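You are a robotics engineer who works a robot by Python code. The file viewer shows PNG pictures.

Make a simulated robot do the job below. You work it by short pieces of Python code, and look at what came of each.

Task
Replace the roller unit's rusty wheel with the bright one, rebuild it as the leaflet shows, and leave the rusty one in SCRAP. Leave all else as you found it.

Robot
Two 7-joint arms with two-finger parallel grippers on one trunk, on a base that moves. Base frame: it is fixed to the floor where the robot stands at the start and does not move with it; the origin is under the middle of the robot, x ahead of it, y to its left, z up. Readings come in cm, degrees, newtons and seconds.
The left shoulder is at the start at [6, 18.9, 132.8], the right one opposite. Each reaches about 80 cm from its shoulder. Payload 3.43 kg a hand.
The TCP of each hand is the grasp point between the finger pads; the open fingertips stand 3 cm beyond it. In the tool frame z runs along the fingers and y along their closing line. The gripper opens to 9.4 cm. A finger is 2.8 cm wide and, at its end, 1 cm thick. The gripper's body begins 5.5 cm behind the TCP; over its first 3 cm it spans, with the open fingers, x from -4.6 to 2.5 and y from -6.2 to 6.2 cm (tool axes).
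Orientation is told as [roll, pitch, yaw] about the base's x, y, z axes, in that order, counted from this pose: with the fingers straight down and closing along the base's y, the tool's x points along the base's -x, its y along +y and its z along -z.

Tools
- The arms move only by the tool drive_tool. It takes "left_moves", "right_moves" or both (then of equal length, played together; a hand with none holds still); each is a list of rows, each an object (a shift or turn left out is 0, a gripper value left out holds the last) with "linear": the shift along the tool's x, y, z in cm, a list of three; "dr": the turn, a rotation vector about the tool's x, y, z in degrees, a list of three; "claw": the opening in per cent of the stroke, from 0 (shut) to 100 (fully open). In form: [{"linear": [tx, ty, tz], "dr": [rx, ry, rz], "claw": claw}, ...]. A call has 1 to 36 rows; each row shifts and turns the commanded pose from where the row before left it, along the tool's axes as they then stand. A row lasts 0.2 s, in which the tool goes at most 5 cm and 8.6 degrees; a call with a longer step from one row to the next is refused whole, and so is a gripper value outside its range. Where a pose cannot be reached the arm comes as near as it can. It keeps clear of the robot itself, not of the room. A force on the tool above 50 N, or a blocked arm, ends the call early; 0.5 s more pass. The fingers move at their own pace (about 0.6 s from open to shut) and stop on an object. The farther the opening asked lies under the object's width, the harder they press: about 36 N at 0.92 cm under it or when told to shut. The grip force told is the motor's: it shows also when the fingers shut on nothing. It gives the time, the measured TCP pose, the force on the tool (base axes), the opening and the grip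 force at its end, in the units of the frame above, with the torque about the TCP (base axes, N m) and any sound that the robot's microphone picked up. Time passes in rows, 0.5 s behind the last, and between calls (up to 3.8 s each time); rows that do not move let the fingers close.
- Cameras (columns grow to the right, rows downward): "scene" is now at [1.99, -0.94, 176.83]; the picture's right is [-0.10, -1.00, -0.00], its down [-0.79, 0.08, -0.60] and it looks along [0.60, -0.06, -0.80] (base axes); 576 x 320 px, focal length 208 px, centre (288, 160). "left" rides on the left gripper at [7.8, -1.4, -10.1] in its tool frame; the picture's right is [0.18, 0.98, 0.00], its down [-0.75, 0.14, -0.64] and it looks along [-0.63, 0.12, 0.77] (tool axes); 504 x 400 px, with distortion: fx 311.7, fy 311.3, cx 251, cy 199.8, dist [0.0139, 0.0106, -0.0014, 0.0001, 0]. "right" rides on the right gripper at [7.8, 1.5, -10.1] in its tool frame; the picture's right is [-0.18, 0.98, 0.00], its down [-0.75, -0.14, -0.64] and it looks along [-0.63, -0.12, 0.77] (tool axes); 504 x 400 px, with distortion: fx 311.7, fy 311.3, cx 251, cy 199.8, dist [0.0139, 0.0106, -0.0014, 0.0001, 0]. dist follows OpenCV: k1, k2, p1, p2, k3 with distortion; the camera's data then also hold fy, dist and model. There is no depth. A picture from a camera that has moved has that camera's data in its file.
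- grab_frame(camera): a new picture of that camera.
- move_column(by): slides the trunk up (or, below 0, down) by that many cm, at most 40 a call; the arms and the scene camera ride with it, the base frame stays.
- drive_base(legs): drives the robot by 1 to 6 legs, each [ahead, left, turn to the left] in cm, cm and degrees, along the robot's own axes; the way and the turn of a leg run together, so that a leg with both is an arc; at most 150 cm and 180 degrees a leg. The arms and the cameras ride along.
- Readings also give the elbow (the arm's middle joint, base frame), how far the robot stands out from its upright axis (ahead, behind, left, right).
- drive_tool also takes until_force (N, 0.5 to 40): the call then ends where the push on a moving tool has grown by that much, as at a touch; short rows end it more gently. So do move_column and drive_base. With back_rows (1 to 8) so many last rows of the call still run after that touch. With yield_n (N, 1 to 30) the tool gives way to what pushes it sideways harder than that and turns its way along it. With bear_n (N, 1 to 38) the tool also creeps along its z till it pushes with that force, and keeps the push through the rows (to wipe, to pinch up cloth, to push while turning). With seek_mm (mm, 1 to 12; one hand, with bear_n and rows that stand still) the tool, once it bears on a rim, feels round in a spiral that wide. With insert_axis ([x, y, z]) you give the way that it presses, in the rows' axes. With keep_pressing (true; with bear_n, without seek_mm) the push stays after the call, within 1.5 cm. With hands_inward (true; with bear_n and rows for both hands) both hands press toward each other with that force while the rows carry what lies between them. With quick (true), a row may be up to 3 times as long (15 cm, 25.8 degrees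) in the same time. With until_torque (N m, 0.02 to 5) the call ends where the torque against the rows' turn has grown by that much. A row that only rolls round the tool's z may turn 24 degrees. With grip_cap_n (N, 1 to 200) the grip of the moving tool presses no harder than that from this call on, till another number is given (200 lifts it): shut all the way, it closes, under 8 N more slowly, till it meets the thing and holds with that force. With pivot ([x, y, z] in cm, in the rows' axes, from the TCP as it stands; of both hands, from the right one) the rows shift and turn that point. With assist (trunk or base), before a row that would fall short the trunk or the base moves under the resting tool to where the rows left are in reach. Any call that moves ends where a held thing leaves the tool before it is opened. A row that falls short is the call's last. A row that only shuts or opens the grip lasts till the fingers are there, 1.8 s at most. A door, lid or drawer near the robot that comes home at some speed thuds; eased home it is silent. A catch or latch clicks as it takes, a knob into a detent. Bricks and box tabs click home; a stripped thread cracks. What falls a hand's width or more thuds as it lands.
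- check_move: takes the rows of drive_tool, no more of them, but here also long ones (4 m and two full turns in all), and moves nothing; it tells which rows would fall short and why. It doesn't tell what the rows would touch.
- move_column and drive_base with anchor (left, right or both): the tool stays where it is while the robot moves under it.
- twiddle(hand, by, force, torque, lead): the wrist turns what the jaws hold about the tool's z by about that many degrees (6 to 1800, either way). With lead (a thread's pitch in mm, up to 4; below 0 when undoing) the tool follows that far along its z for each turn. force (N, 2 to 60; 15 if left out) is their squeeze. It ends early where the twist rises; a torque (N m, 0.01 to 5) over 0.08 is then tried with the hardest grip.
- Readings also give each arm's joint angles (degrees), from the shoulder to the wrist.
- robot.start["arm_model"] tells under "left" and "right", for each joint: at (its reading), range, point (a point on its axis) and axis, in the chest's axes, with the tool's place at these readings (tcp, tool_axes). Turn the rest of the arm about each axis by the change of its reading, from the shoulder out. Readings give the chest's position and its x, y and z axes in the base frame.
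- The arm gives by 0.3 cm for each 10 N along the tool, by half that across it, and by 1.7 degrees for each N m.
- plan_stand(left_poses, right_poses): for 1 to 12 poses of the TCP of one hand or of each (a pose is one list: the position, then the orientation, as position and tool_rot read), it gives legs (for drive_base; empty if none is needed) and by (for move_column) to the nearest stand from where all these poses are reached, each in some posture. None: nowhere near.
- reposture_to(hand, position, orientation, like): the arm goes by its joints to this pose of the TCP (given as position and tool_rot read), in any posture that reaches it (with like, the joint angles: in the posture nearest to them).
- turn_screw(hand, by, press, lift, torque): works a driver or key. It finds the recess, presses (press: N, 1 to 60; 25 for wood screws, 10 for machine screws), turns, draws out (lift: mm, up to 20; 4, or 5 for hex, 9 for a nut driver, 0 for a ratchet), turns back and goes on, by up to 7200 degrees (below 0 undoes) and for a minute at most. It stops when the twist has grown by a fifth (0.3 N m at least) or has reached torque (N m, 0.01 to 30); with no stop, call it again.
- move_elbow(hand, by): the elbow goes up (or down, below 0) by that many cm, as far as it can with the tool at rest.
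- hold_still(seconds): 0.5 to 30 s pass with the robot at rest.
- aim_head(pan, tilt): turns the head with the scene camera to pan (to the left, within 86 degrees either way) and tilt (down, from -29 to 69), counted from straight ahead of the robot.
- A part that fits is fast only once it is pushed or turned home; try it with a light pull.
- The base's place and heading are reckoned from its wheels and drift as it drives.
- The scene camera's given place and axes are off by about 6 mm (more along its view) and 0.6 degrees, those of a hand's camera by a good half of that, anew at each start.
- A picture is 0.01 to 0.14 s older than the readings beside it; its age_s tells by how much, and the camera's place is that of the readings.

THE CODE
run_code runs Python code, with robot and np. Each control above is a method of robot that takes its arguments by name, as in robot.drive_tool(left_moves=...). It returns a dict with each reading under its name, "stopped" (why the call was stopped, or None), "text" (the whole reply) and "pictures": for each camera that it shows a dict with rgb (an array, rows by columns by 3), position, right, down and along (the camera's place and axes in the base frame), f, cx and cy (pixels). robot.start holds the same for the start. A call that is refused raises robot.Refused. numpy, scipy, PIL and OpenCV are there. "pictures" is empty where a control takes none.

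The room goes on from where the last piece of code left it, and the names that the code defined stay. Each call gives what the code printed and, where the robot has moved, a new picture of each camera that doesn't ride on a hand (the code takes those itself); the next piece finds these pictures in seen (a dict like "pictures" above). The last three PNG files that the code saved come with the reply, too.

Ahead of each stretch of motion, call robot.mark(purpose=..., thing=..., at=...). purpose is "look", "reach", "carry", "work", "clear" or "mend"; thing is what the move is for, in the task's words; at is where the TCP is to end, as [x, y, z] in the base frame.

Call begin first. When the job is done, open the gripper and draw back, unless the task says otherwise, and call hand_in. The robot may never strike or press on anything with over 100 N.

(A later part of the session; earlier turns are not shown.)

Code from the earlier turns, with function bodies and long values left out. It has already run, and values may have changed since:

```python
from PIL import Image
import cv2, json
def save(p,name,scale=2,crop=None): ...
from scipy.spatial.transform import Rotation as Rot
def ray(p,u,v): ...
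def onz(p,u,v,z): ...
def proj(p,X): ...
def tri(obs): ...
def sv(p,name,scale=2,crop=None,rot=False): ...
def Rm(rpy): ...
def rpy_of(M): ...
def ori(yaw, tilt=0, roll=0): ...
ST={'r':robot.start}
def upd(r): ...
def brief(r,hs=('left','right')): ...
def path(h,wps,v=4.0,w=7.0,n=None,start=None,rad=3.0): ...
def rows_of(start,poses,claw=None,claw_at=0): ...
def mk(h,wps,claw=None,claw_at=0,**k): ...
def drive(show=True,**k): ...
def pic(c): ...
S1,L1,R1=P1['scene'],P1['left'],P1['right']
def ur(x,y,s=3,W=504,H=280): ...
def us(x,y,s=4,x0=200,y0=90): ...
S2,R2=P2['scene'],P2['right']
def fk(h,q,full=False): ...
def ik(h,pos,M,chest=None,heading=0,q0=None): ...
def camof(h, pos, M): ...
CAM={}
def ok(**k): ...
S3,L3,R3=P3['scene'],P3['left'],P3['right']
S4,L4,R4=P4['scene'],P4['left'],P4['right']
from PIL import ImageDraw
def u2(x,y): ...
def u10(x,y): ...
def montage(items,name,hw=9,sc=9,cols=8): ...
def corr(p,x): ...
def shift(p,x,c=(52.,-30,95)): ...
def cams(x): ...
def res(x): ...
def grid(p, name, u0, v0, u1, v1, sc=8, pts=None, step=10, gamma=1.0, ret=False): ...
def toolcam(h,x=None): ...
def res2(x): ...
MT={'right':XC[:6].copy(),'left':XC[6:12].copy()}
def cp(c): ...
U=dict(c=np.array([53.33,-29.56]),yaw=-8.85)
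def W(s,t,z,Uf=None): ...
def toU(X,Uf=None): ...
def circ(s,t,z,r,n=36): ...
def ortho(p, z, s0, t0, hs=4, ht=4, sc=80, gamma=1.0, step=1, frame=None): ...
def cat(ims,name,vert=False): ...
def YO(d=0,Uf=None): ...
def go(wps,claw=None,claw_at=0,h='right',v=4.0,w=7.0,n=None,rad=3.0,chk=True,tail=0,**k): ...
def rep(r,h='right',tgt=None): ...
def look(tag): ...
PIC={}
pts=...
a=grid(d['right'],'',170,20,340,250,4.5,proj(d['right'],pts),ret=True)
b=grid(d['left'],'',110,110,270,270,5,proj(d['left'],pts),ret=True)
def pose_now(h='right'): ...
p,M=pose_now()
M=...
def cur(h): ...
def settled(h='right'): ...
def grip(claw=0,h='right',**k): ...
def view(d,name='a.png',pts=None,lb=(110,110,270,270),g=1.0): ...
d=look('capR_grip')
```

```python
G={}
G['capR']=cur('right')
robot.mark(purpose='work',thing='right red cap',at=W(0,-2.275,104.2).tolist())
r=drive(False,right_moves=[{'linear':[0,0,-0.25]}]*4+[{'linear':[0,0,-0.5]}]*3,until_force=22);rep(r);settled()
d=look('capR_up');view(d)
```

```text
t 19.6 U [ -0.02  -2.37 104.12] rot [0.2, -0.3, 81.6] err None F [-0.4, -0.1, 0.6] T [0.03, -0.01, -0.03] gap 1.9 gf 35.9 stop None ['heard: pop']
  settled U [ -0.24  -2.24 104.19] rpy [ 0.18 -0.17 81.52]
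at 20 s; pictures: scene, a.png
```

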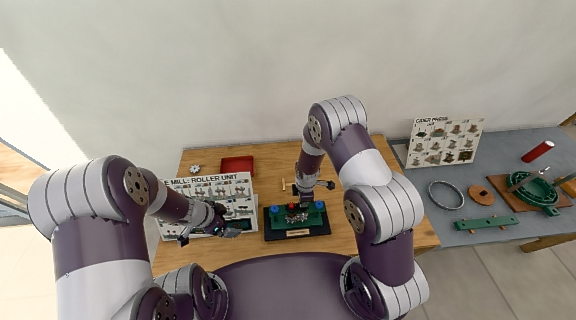

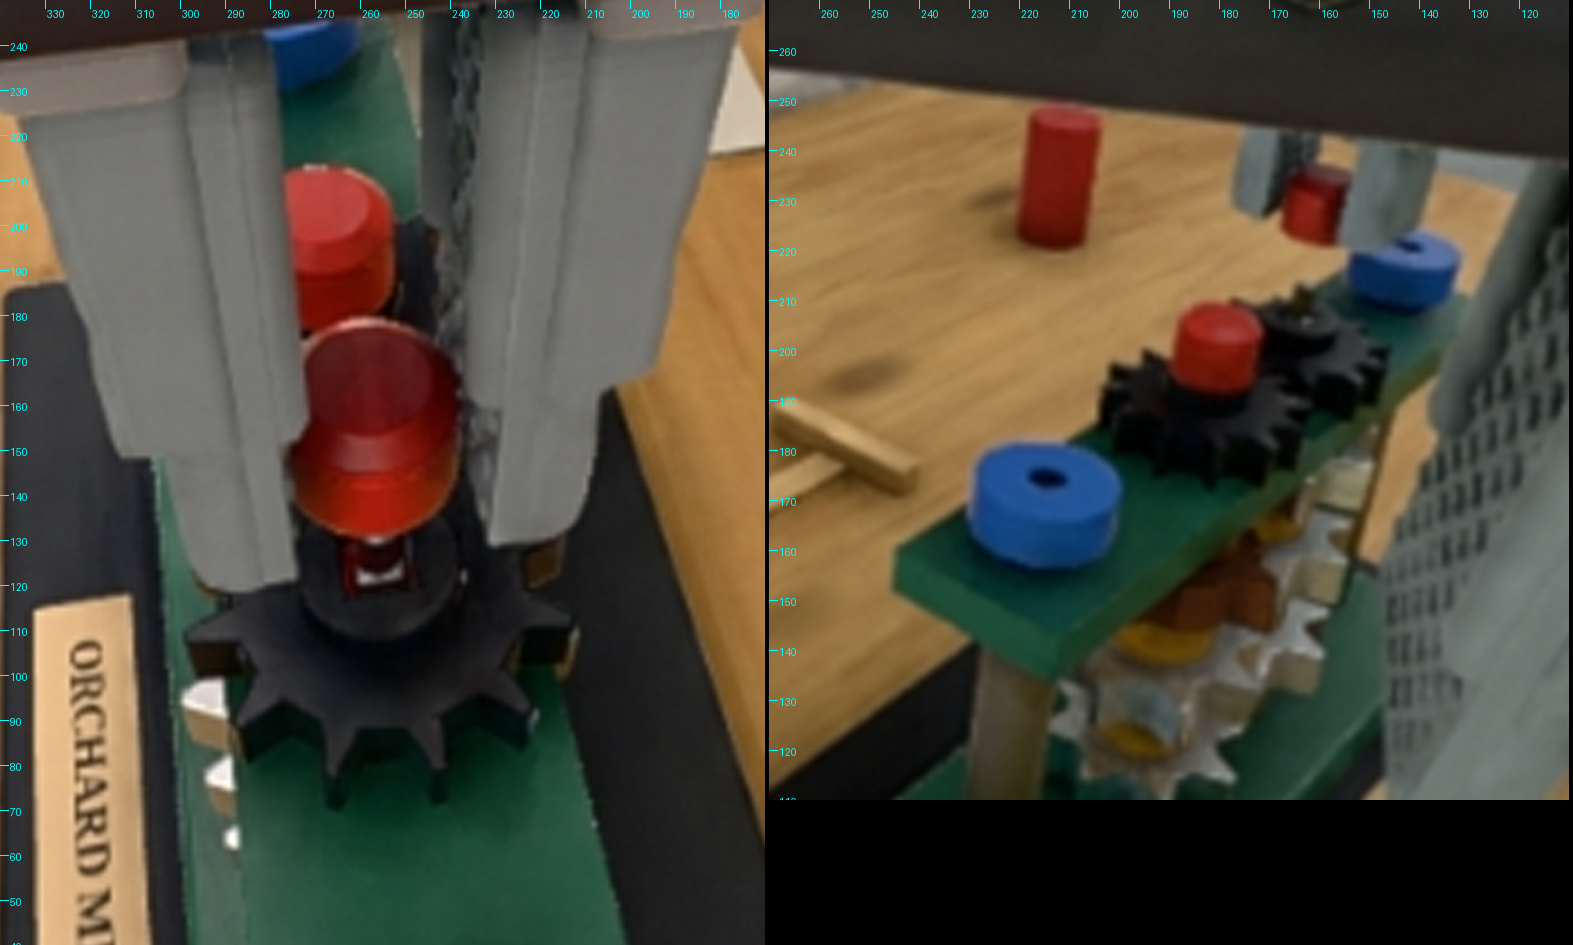

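```python
p,M=pose_now();print(toU(p),rpy_of(M))
EST={}
def meas(h):
    r=ST['r'];p1,M1=np.array(r[h+'_position'],float),Rm(r[h+'_tool_rot']);p2,M2=pose_now(h)
    return (p1+p2)/2,Rot.from_matrix(np.array([M1,M2])).mean().as_matrix()
def cur(h):
    if h not in EST: EST[h]=meas(h)
    return EST[h]
def blend(a,b,g):
    return a[0]+g*(b[0]-a[0]),a[1]@Rot.from_rotvec(g*Rot.from_matrix(a[1].T@b[1]).as_rotvec()).as_matrix()
def drive(show=False,gain=0.3,**k):
    pre={h:cur(h) for h in('left','right') if h+'_moves' in k}
    r=upd(robot.drive_tool(**k))
    for h,(p,M) in pre.items():
        for row in k[h+'_moves']:
            p=p+M@np.array(row.get('linear',[0,0,0]),float);M=M@Rot.from_rotvec(np.radians(row.get('dr',[0,0,0]))).as_matrix()
        m=meas(h)
        special=r['stopped'] or any(x in k for x in('bear_n','yield_n','pivot')) or np.linalg.norm(m[0]-p)>0.45
        EST[h]=m if special else blend((p,M),m,gain)
    return r
def settled(h='right'):
    p,M=cur(h);m=meas(h);print('  est U',toU(p).round(2),'rpy',rpy_of(M).round(2),'| meas',toU(m[0]).round(2),rpy_of(m[1]).round(2));return p,M
EST['right']=(W(-0.04,-2.32,104.17),Rm([0.15,-0.2,81.55]))
G['capR']=(W(-0.02,-2.33,101.68),Rm([0.15,-0.2,81.55]))
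def down(dz,step=0.2,f=3,h='right',**k):
    p,M=cur(h);n=int(np.ceil(dz/step));l=(M.T@np.array([0,0,-dz/n])).tolist()
    r=drive(**{h+'_moves':[{'linear':l}]*n},until_force=f,**k);rep(r,h);settled(h);return r
robot.mark(purpose='carry',thing='right red cap',at=W(8,-20,85.6).tolist())
r=go([(W(4,-14,105),YO()),(W(8,-20,97),None),(W(8,-20,86.6),None)]);settled()
d=look('capR_low')
r=down(1.6,0.15,3)
d=look('capR_set');view(d)
```

```text
[ -0.23677864  -2.23927777 104.18550183] [ 0.17680964 -0.17387159 81.52140103]
t 22.4 U [  8.11 -20.21  86.78] rot [0.0, 0.3, 80.9] err [ 0.11 -0.21  0.18] F [-0.1, 0.1, 0.4] T [-0.01, 0.0, -0.02] gap 1.9 gf 35.6 stop None []
  est U [  8.02 -20.06  86.64] rpy [-0.01  0.1  81.09] | meas [  8.06 -20.2   86.74] [-0.04  0.35 80.94]
t 25.0 U [  8.1  -20.24  85.42] rot [0.0, 0.3, 80.9] err None F [-0.1, -0.2, -0.2] T [0.04, 0.01, -0.01] gap 1.9 gf 36.1 stop stopped in row 11 (right hand): the force on the tool changed by as much as was asked; the commanded pose now lies on the row's line, as far along as the tool got ["stopped in row 11 (right hand): the force on the tool changed by as much as was asked; the commanded pose now lies on the row's line, as far along as the tool got"]
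  est U [  8.02 -20.18  85.37] rpy [-0.    0.28 80.99] | meas [  8.02 -20.18  85.37] [-0.    0.28 80.99]
at 25 s; pictures: scene, a.png
```

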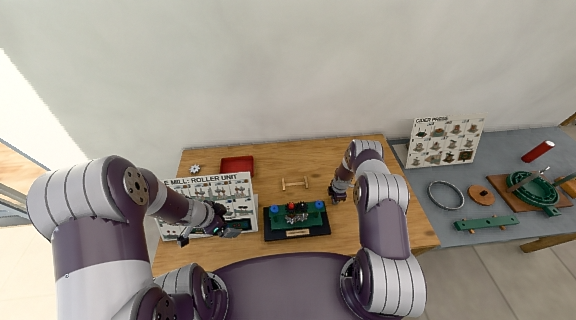

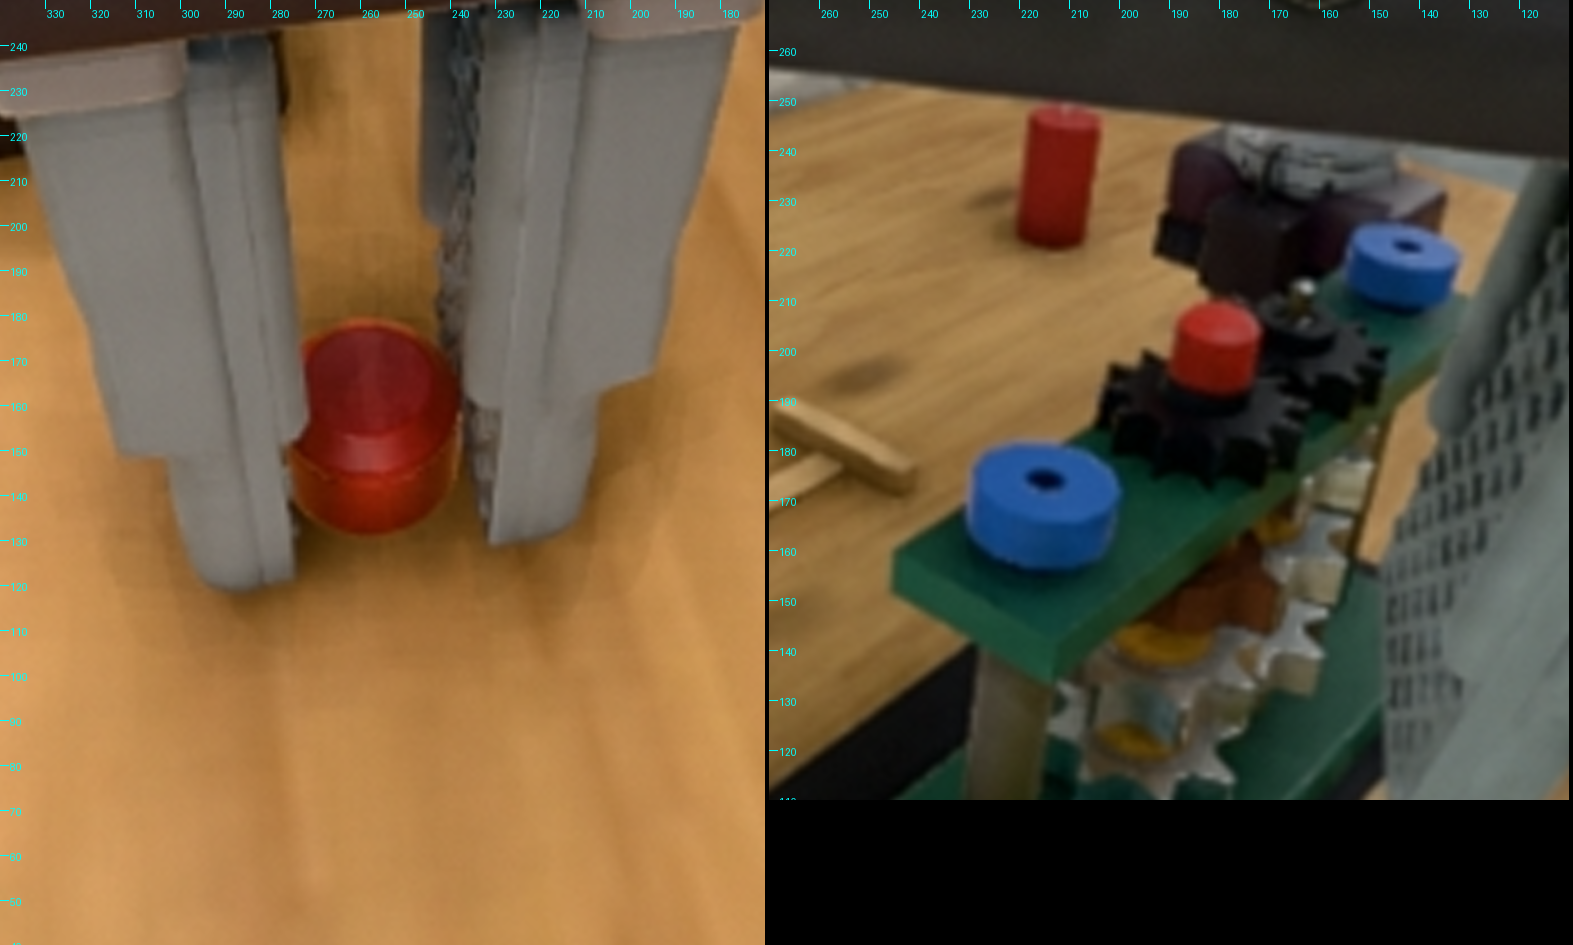

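```python
PK={'capR':cur('right')}
def release(claw,h='right'):
    r=drive(**{h+'_moves':[{'linear':[0,0,0],'claw':claw}]});rep(r,h);return r
robot.mark(purpose='clear',thing='right red cap',at=W(8,-20,92).tolist())
release(42)
PIC['capR_rel']=look('capR_rel')
robot.mark(purpose='reach',thing='left red cap',at=W(0,2.275,101.7).tolist())
r=go([(W(8,-20.1,98),None),(W(5,-14,106),YO()),(W(0,2.275,106.5),None),(W(0,2.275,103.5),None)],rad=2.5);settled()
d=look('capL_pre');view(d,pts=pts)
```

```text
t 25.5 U [  8.09 -20.26  85.42] rot [0.1, 0.2, 80.9] err None F [0.8, 0.0, -0.1] T [-0.03, -0.01, -0.03] gap 4.02 gf 0.0 stop None []
t 28.5 U [ -0.09   2.37 103.67] rot [-0.3, 0.0, 81.0] err [-0.09  0.1   0.17] F [0.2, -0.8, -0.5] T [-0.01, 0.0, 0.02] gap 4.02 gf 0.0 stop None []
  est U [ -0.04   2.33 103.54] rpy [-0.1  -0.   81.09] | meas [ -0.14   2.45 103.64] [-0.35 -0.   80.95]
at 29 s; pictures: scene, a.png
```

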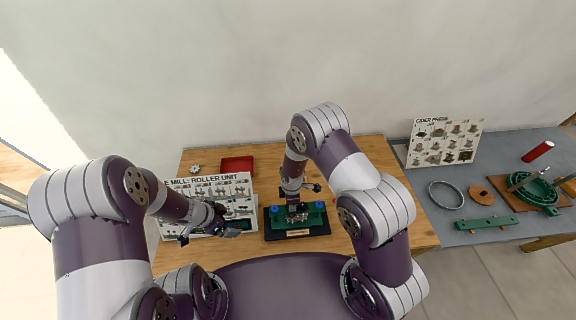

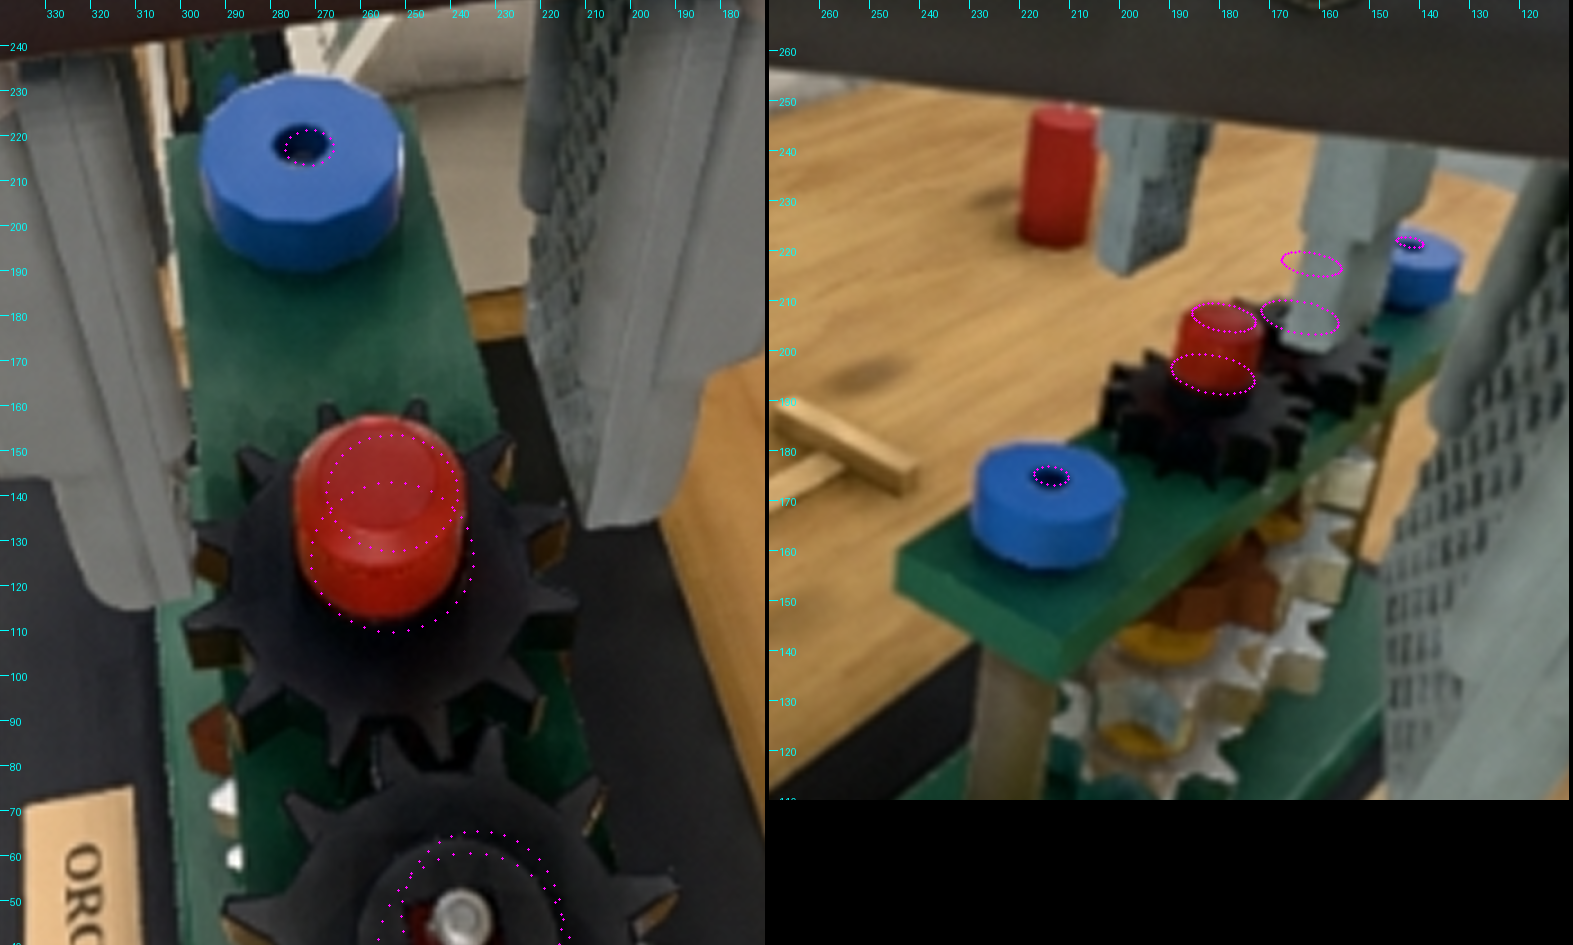

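```python
def camest(h,pose=None):
    p,M=pose or cur(h);return corr(camof(h,p,M),MT[h])
def look(tag):
    d={}
    for c in('left','right'):
        raw=pic(c);q=camest(c) if c=='right' else corr(raw,MT[c]);q['rgb']=raw['rgb'];d[c]=q;d[c+'_raw']=raw
    d['pose']=cur('right');d['r']=ST['r'];PIC[tag]=d;return d
def lift(steps,f,h='right'):
    p,M=cur(h);up=M.T@np.array([0,0,1.])
    r=drive(**{h+'_moves':[{'linear':(up*s_).tolist()} for s_ in steps]},until_force=f);rep(r,h);return r
r=go([(W(0,2.275,101.7),YO())],v=1.5)
r=grip(0);G['capL']=settled();look('capL_grip')
robot.mark(purpose='work',thing='left red cap',at=W(0,2.275,104.3).tolist())
r=lift([.25]*3+[.5]*4,22)
assert not r['stopped'] and r['right_finger_gap']>1.5
d=look('capL_up');view(d)
robot.mark(purpose='carry',thing='left red cap',at=W(8,-25,85.4).tolist())
r=go([(W(3,-14,105.5),YO()),(W(8,-25,97),None),(W(8,-25,85.9),None)])
r=down(1.0,0.2,3);PK['capL']=cur('right')
d=look('capL_set');view(d,'b.png')
```

```text
t 29.6 U [ -0.02   2.21 101.72] rot [-0.2, 0.0, 81.4] err [-0.02 -0.06  0.02] F [0.0, 1.0, 0.5] T [-0.02, 0.01, -0.03] gap 4.02 gf 0.0 stop None []
t 30.6 U [ -0.04   2.38 101.71] rot [-0.2, 0.0, 81.4] err None F [-0.3, 0.8, 1.2] T [-0.01, 0.03, -0.05] gap 1.9 gf 35.6 stop None []
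  est U [ -0.03   2.32 101.71] rpy [-0.13  0.   81.29] | meas [ -0.06   2.42 101.73] [-0.24 -0.   81.41]
t 32.4 U [  0.09   2.08 104.34] rot [-0.2, 0.0, 81.4] err None F [0.7, -0.1, 0.1] T [-0.02, -0.02, -0.01] gap 1.9 gf 36.0 stop None ['heard: pop']
t 36.0 U [  8.   -24.98  85.68] rot [0.0, 0.0, 80.9] err [-0.    0.02 -0.22] F [0.3, 0.2, -0.4] T [0.02, 0.01, 0.01] gap 1.9 gf 36.0 stop None []
t 37.5 U [  8.07 -25.1   85.27] rot [0.0, 0.0, 81.0] err None F [0.5, 0.2, -0.3] T [-0.03, -0.02, 0.0] gap 1.9 gf 36.4 stop stopped in row 5 (right hand): the force on the tool changed by as much as was asked; the commanded pose now lies on the row's line, as far along as the tool got ["stopped in row 5 (right hand): the force on the tool changed by as much as was asked; the commanded pose now lies on the row's line, as far along as the tool got"]
  est U [  8.06 -25.04  85.26] rpy [-0.06  0.01 80.99] | meas [  8.06 -25.04  85.26] [-0.06  0.01 80.99]
at 38 s; pictures: scene, a.png, b.png
```

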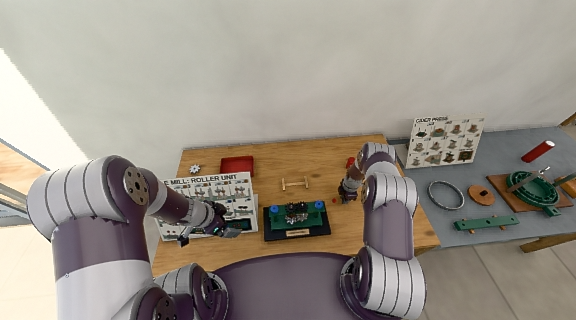

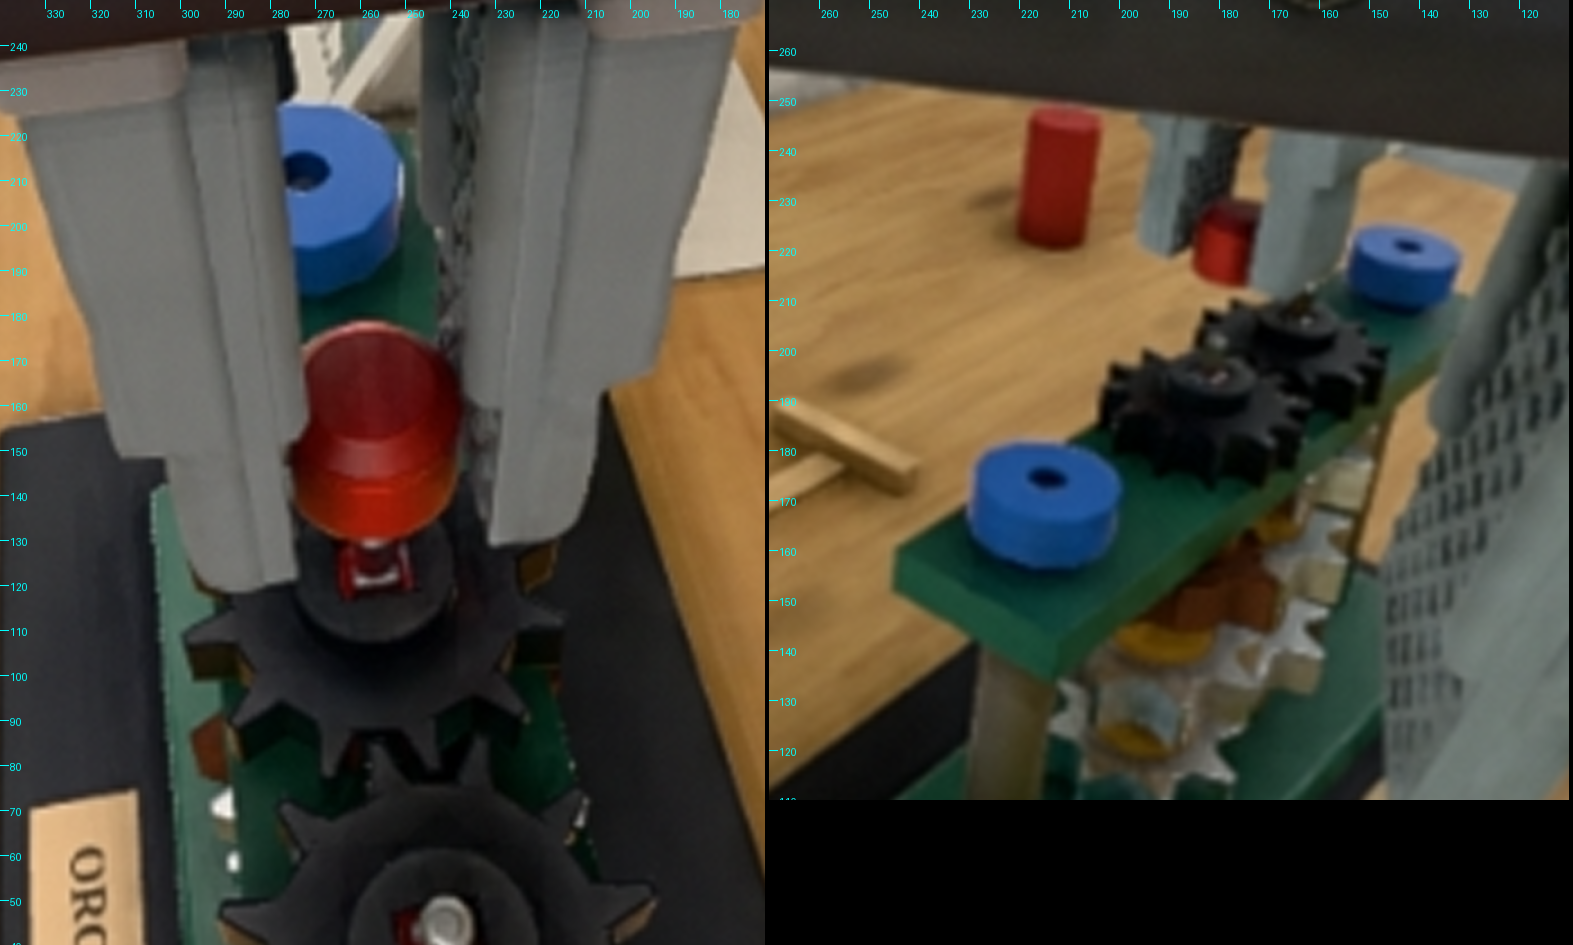

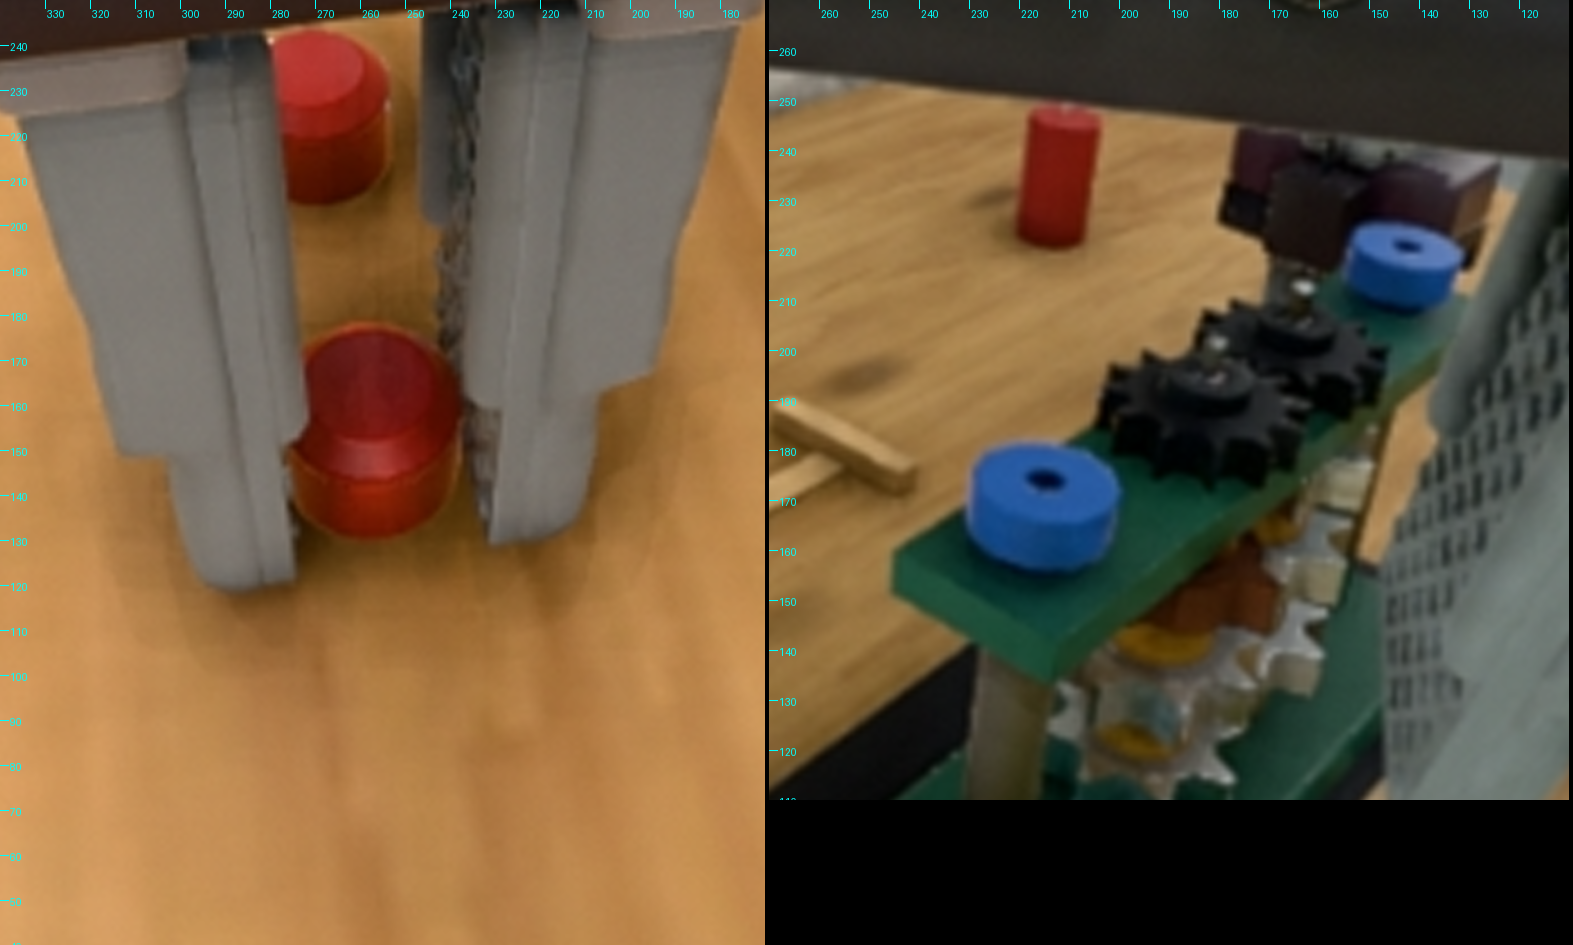

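```python
def fixpic(tag,pose):
    d=PIC[tag];q=camest('right',pose);q['rgb']=d['right']['rgb'];d['right']=q;d['pose']=pose
fixpic('capR_up',(W(-0.04,-2.32,104.17),Rm([0.15,-0.2,81.55])))
fixpic('capL_pre',(W(-0.06,2.36,103.56),Rm([-0.25,0,81.0])))
def polar(p,s0,t0,z,r0,r1,gamma=.5,frame=None,n=720):
    a=np.linspace(0,360,n,endpoint=False);rr=np.linspace(r1,r0,120)
    A,RR=np.meshgrid(np.radians(a),rr)
    uv=proj(p,(frame or W)(s0+RR*np.cos(A),t0+RR*np.sin(A),z).reshape(-1,3)).reshape(120,n,2).astype(np.float32)
    img=(255*(np.asarray(p['rgb'])/255.)**gamma).astype(np.uint8)
    t=Image.fromarray(cv2.remap(img,uv[...,0],uv[...,1],cv2.INTER_CUBIC)).resize((1440,160));d=ImageDraw.Draw(t)
    for k in range(0,360,15): d.line([k*4,0,k*4,8],fill=(0,255,255));d.text((k*4+2,8),str(k),fill=(0,255,255))
    return t
a=cat([ortho(PIC['capL_pre']['right'],97.9,0,0,3.5,5.5,65,.55),ortho(PIC['capR_pre']['right'],97.9,0,0,3.5,5.5,65,.55)],None)
b=polar(PIC['capL_pre']['right'],0,2.275,97.9,1.6,3);c=polar(PIC['capR_pre']['right'],0,-2.275,97.9,1.6,3);e=polar(PIC['capL_up']['right'],0,-2.275,97.9,1.6,3)
cat([a,b,c,e],'a.png',True);
```

```text
at 38 s; pictures: a.png
```

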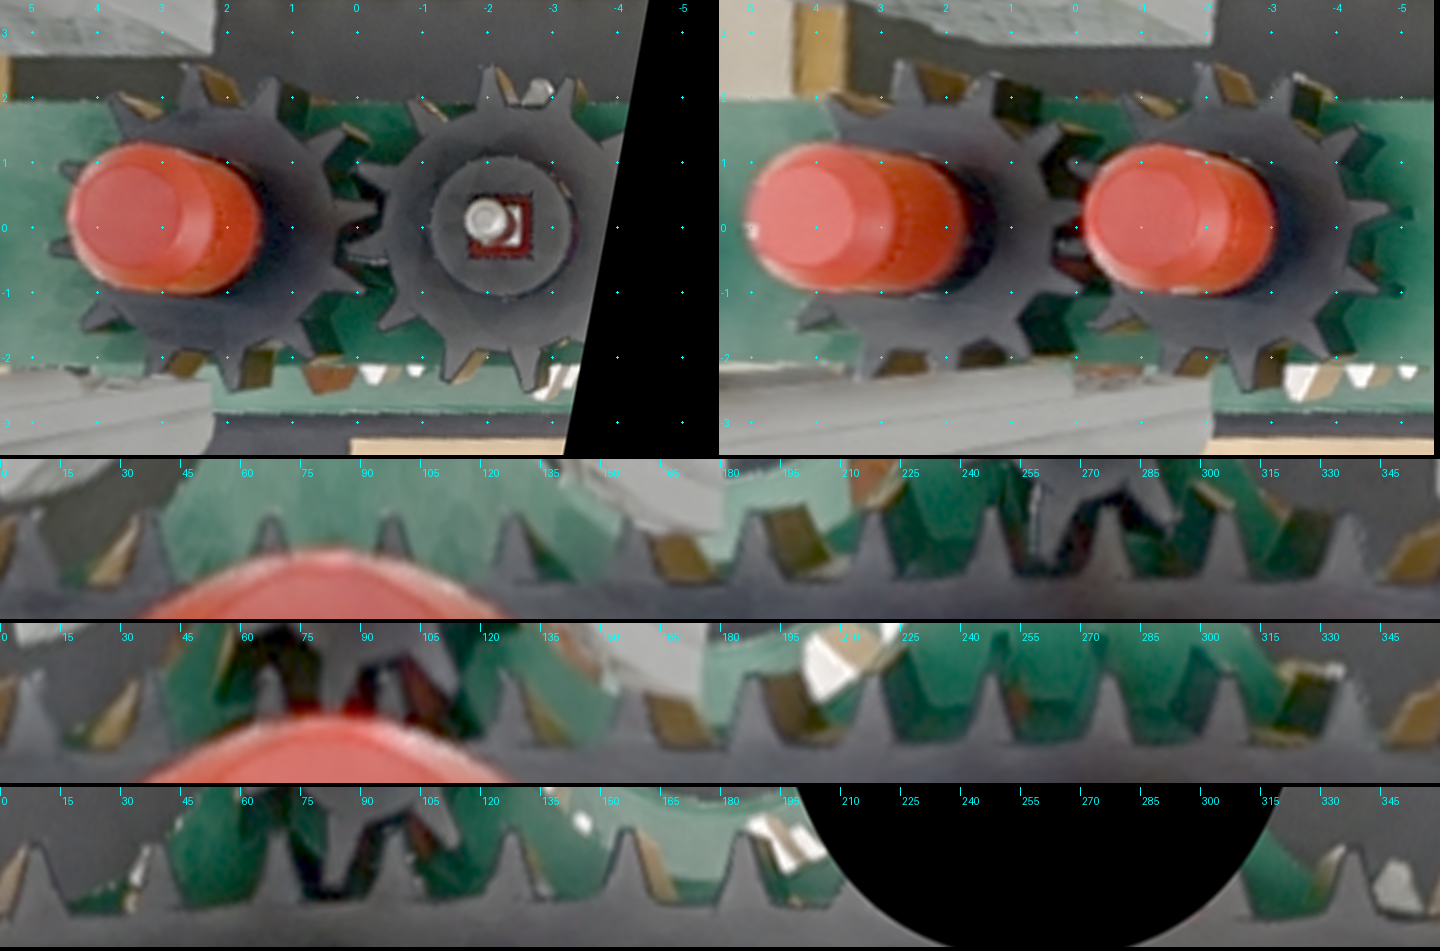

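```python
robot.mark(purpose='clear',thing='left red cap',at=W(8,-25,92).tolist())
release(42);look('capL_rel')
robot.mark(purpose='reach',thing='right gear',at=W(0,-2.275,100.05).tolist())
r=go([(W(8,-25,97),None),(W(4,-15,106),YO(-5)),(W(0,-2.275,106),YO(-7.5)),(W(0,-2.275,102.3),None)],rad=2.5,claw=70,claw_at=3);settled()
d=look('gearR_pre')
gp=np.vstack([circ(0,t,z,r) for t in(2.275,-2.275) for z,r in((97.9,2.52),(98.45,1.05))]+[circ(0,t,99.3,.27,12) for t in(2.275,-2.275)])
view(d,pts=gp,g=.7)
```

```text
t 38.1 U [  8.04 -25.12  85.26] rot [0.0, 0.0, 81.0] err None F [0.5, 0.1, 0.2] T [-0.01, -0.03, 0.0] gap 3.99 gf 0.1 stop None []
t 41.9 U [ -0.11  -2.26 102.39] rot [0.2, 0.1, 73.4] err [-0.11  0.01  0.09] F [-0.4, 0.3, -0.2] T [-0.03, 0.01, 0.0] gap 6.62 gf 0.0 stop None []
  est U [ -0.03  -2.26 102.32] rpy [ 0.04  0.04 73.6 ] | meas [ -0.1   -2.21 102.37] [ 0.13  0.12 73.49]
at 42 s; pictures: scene, a.png
```

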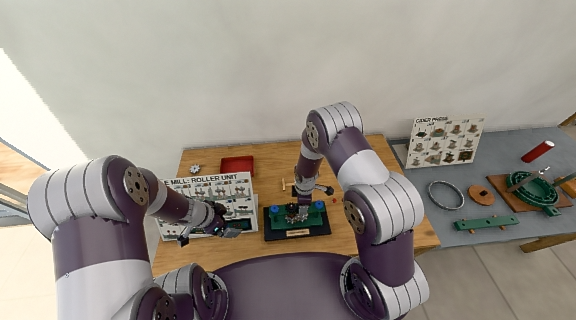

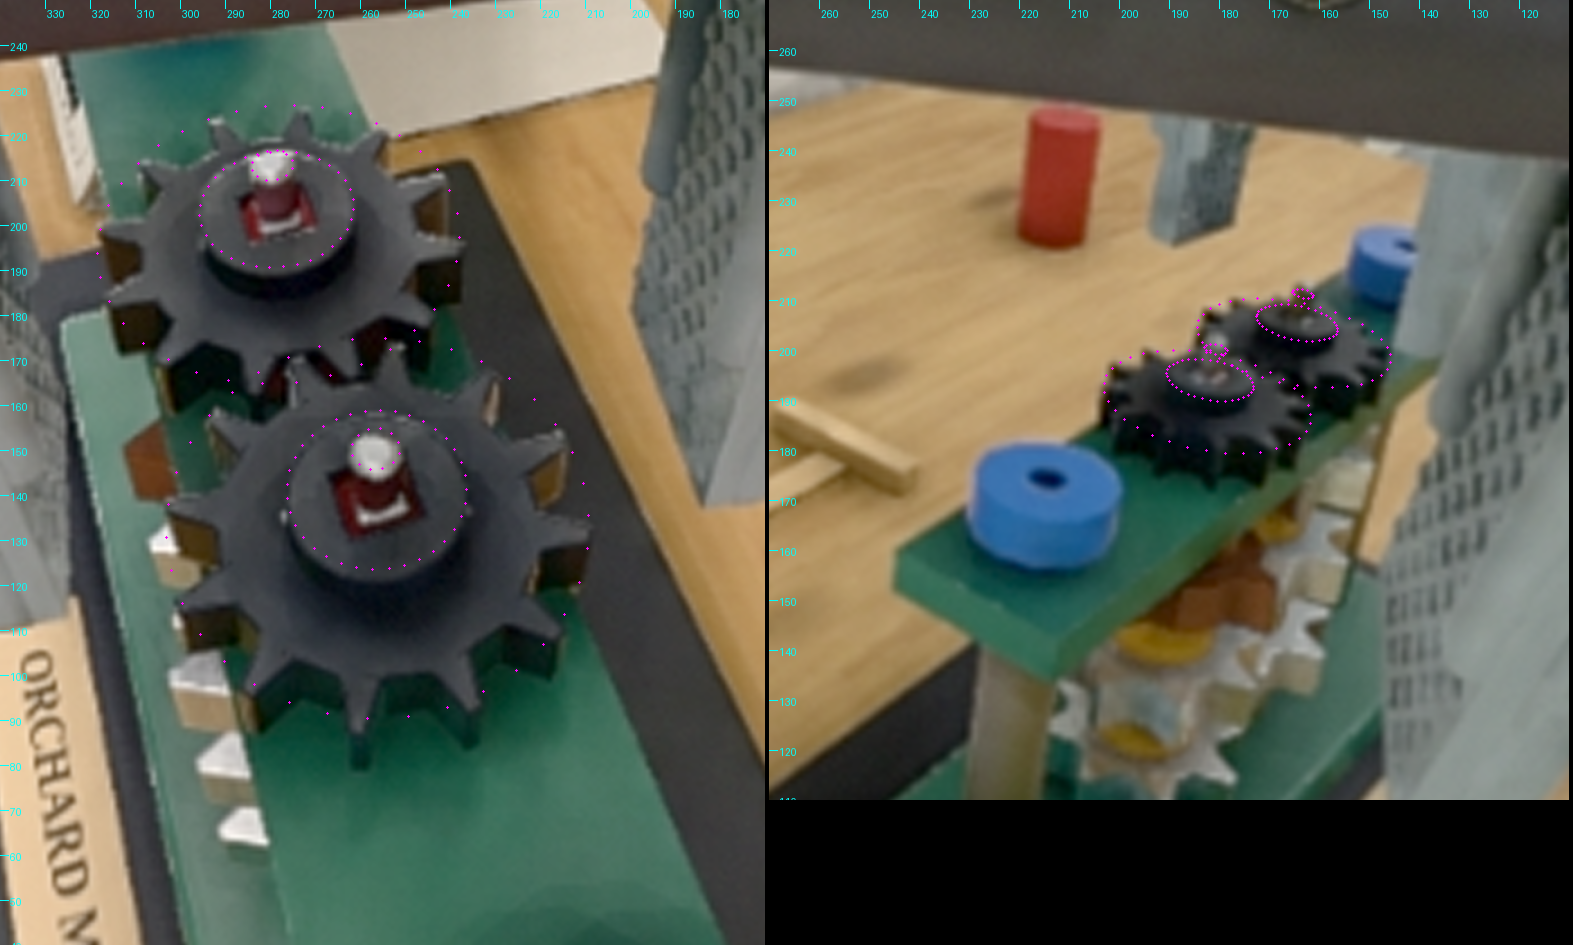

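```python
r=go([(W(0,-2.275,100.05),YO(-7.5))],v=1.5)
r=grip(0);G['gearR']=settled();d=look('gearR_grip');view(d,pts=gp,g=.7)
robot.mark(purpose='carry',thing='right gear',at=W(-1,-21,85.3).tolist())
r=lift([.3]*2+[.5]*6,10)
d=look('gearR_up');view(d,'b.png',g=.7)
```

```text
t 43.0 U [ -0.07  -2.42 100.04] rot [0.2, 0.1, 73.4] err [-0.07 -0.14 -0.01] F [-0.4, -0.1, -0.8] T [0.0, 0.02, -0.02] gap 6.62 gf 0.1 stop None []
t 44.0 U [ -0.07  -2.43 100.07] rot [-0.2, -0.3, 73.5] err None F [-0.1, 1.8, 0.2] T [0.08, 0.01, 0.01] gap 4.96 gf 35.5 stop None []
  est U [ -0.06  -2.31 100.05] rpy [-0.03 -0.08 73.6 ] | meas [ -0.11  -2.35 100.03] [-0.21 -0.34 73.57]
t 46.0 U [ -0.04  -2.43 103.81] rot [-0.2, -0.2, 73.5] err None F [1.0, -0.2, -0.6] T [0.02, 0.0, -0.02] gap 4.96 gf 35.9 stop None []
at 46 s; pictures: scene, a.png, b.png
```

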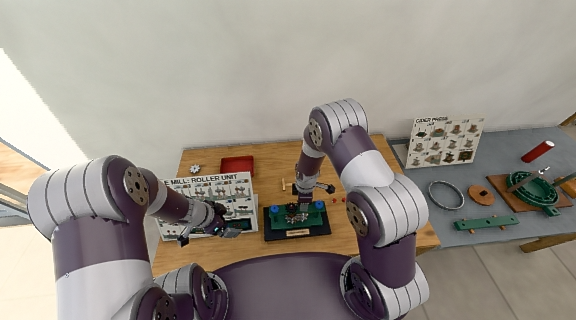

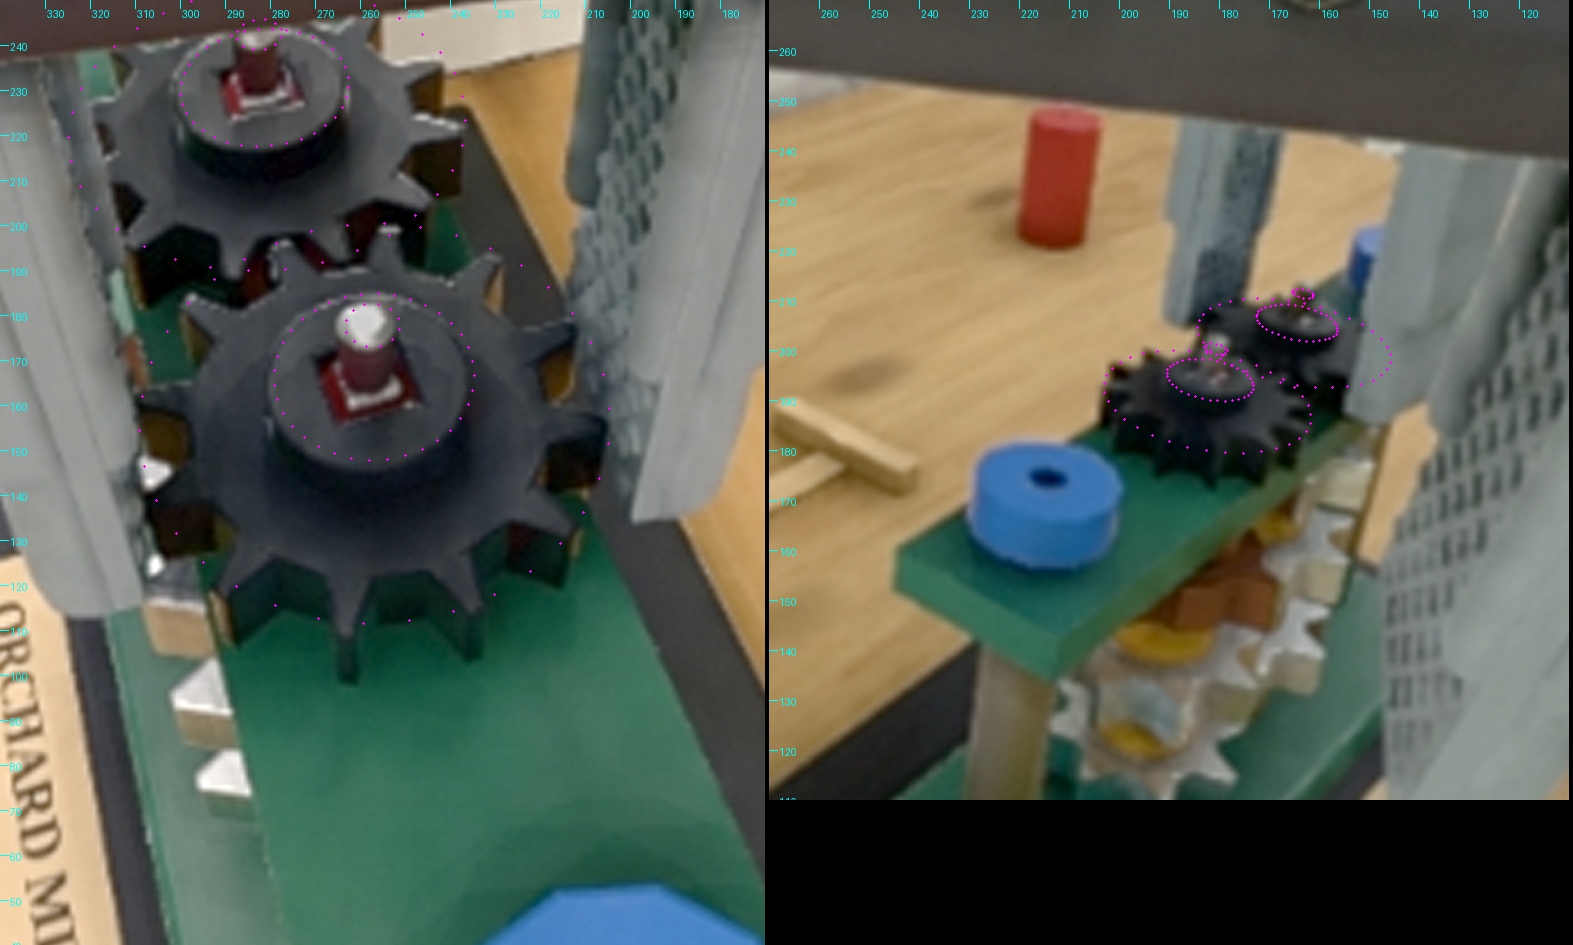

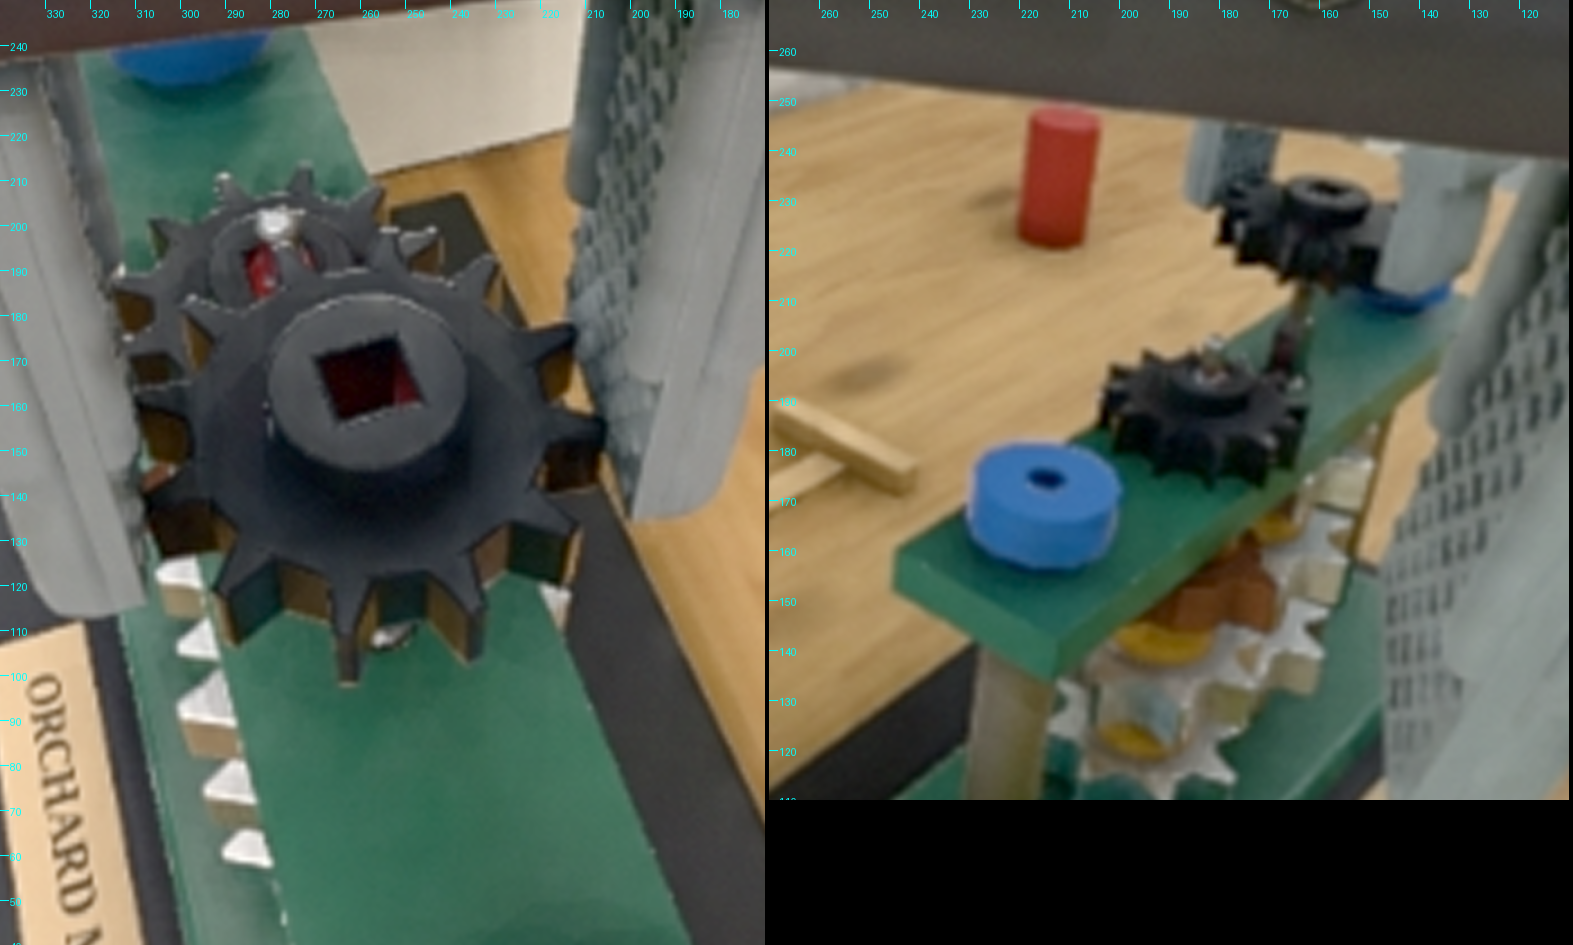

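```python
r=go([(W(-0.5,-15,104.3),YO(-7.5)),(W(-1,-21,97),None),(W(-1,-21,85.9),None)])
r=down(1.2,0.2,3);PK['gearR']=cur('right');d=look('gearR_set')
assert r['stopped']
robot.mark(purpose='clear',thing='right gear',at=W(-1,-21,92).tolist())
release(70);d=look('gearR_rel');view(d,'a.png',g=.7)
robot.mark(purpose='reach',thing='left gear',at=W(0,2.275,100.05).tolist())
r=go([(W(-1,-21,98),None),(W(-0.5,-15,105.5),YO(-7.5)),(W(0,2.275,105.5),None),(W(0,2.275,100.05),None)],rad=2.2);settled()
d=look('gearL_pre');view(d,'b.png',pts=gp,g=.7)
```

```text
t 49.2 U [ -1.14 -21.07  86.02] rot [-0.1, 0.0, 73.6] err [-0.14 -0.07  0.12] F [1.1, 0.2, -1.7] T [-0.03, 0.01, -0.01] gap 4.96 gf 36.0 stop None []
t 50.5 U [ -1.09 -21.1   85.51] rot [0.0, 0.0, 73.6] err None F [0.0, -0.7, -0.8] T [0.01, 0.01, 0.05] gap 4.96 gf 36.1 stop stopped in row 4 (right hand): the force on the tool changed by as much as was asked; the commanded pose now lies on the row's line, as far along as the tool got ["stopped in row 4 (right hand): the force on the tool changed by as much as was asked; the commanded pose now lies on the row's line, as far along as the tool got"]
  est U [ -1.08 -20.98  85.48] rpy [-0.02 -0.03 73.58] | meas [ -1.08 -20.98  85.48] [-0.02 -0.03 73.58]
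t 51.6 U [ -0.94 -21.    85.48] rot [0.0, 0.0, 73.6] err None F [-0.1, -0.6, -1.0] T [0.0, 0.0, 0.01] gap 6.56 gf 0.0 stop None []
t 55.3 U [  0.1    2.12 100.07] rot [0.2, 0.0, 73.8] err [ 0.1  -0.15  0.02] F [0.3, 0.0, 0.2] T [0.01, 0.0, 0.02] gap 6.56 gf 0.1 stop None []
  est U [  0.02   2.25 100.07] rpy [ 0.04 -0.01 73.71] | meas [  0.07   2.2  100.11] [ 0.15 -0.03 73.85]
at 55 s; pictures: scene, a.png, b.png
```

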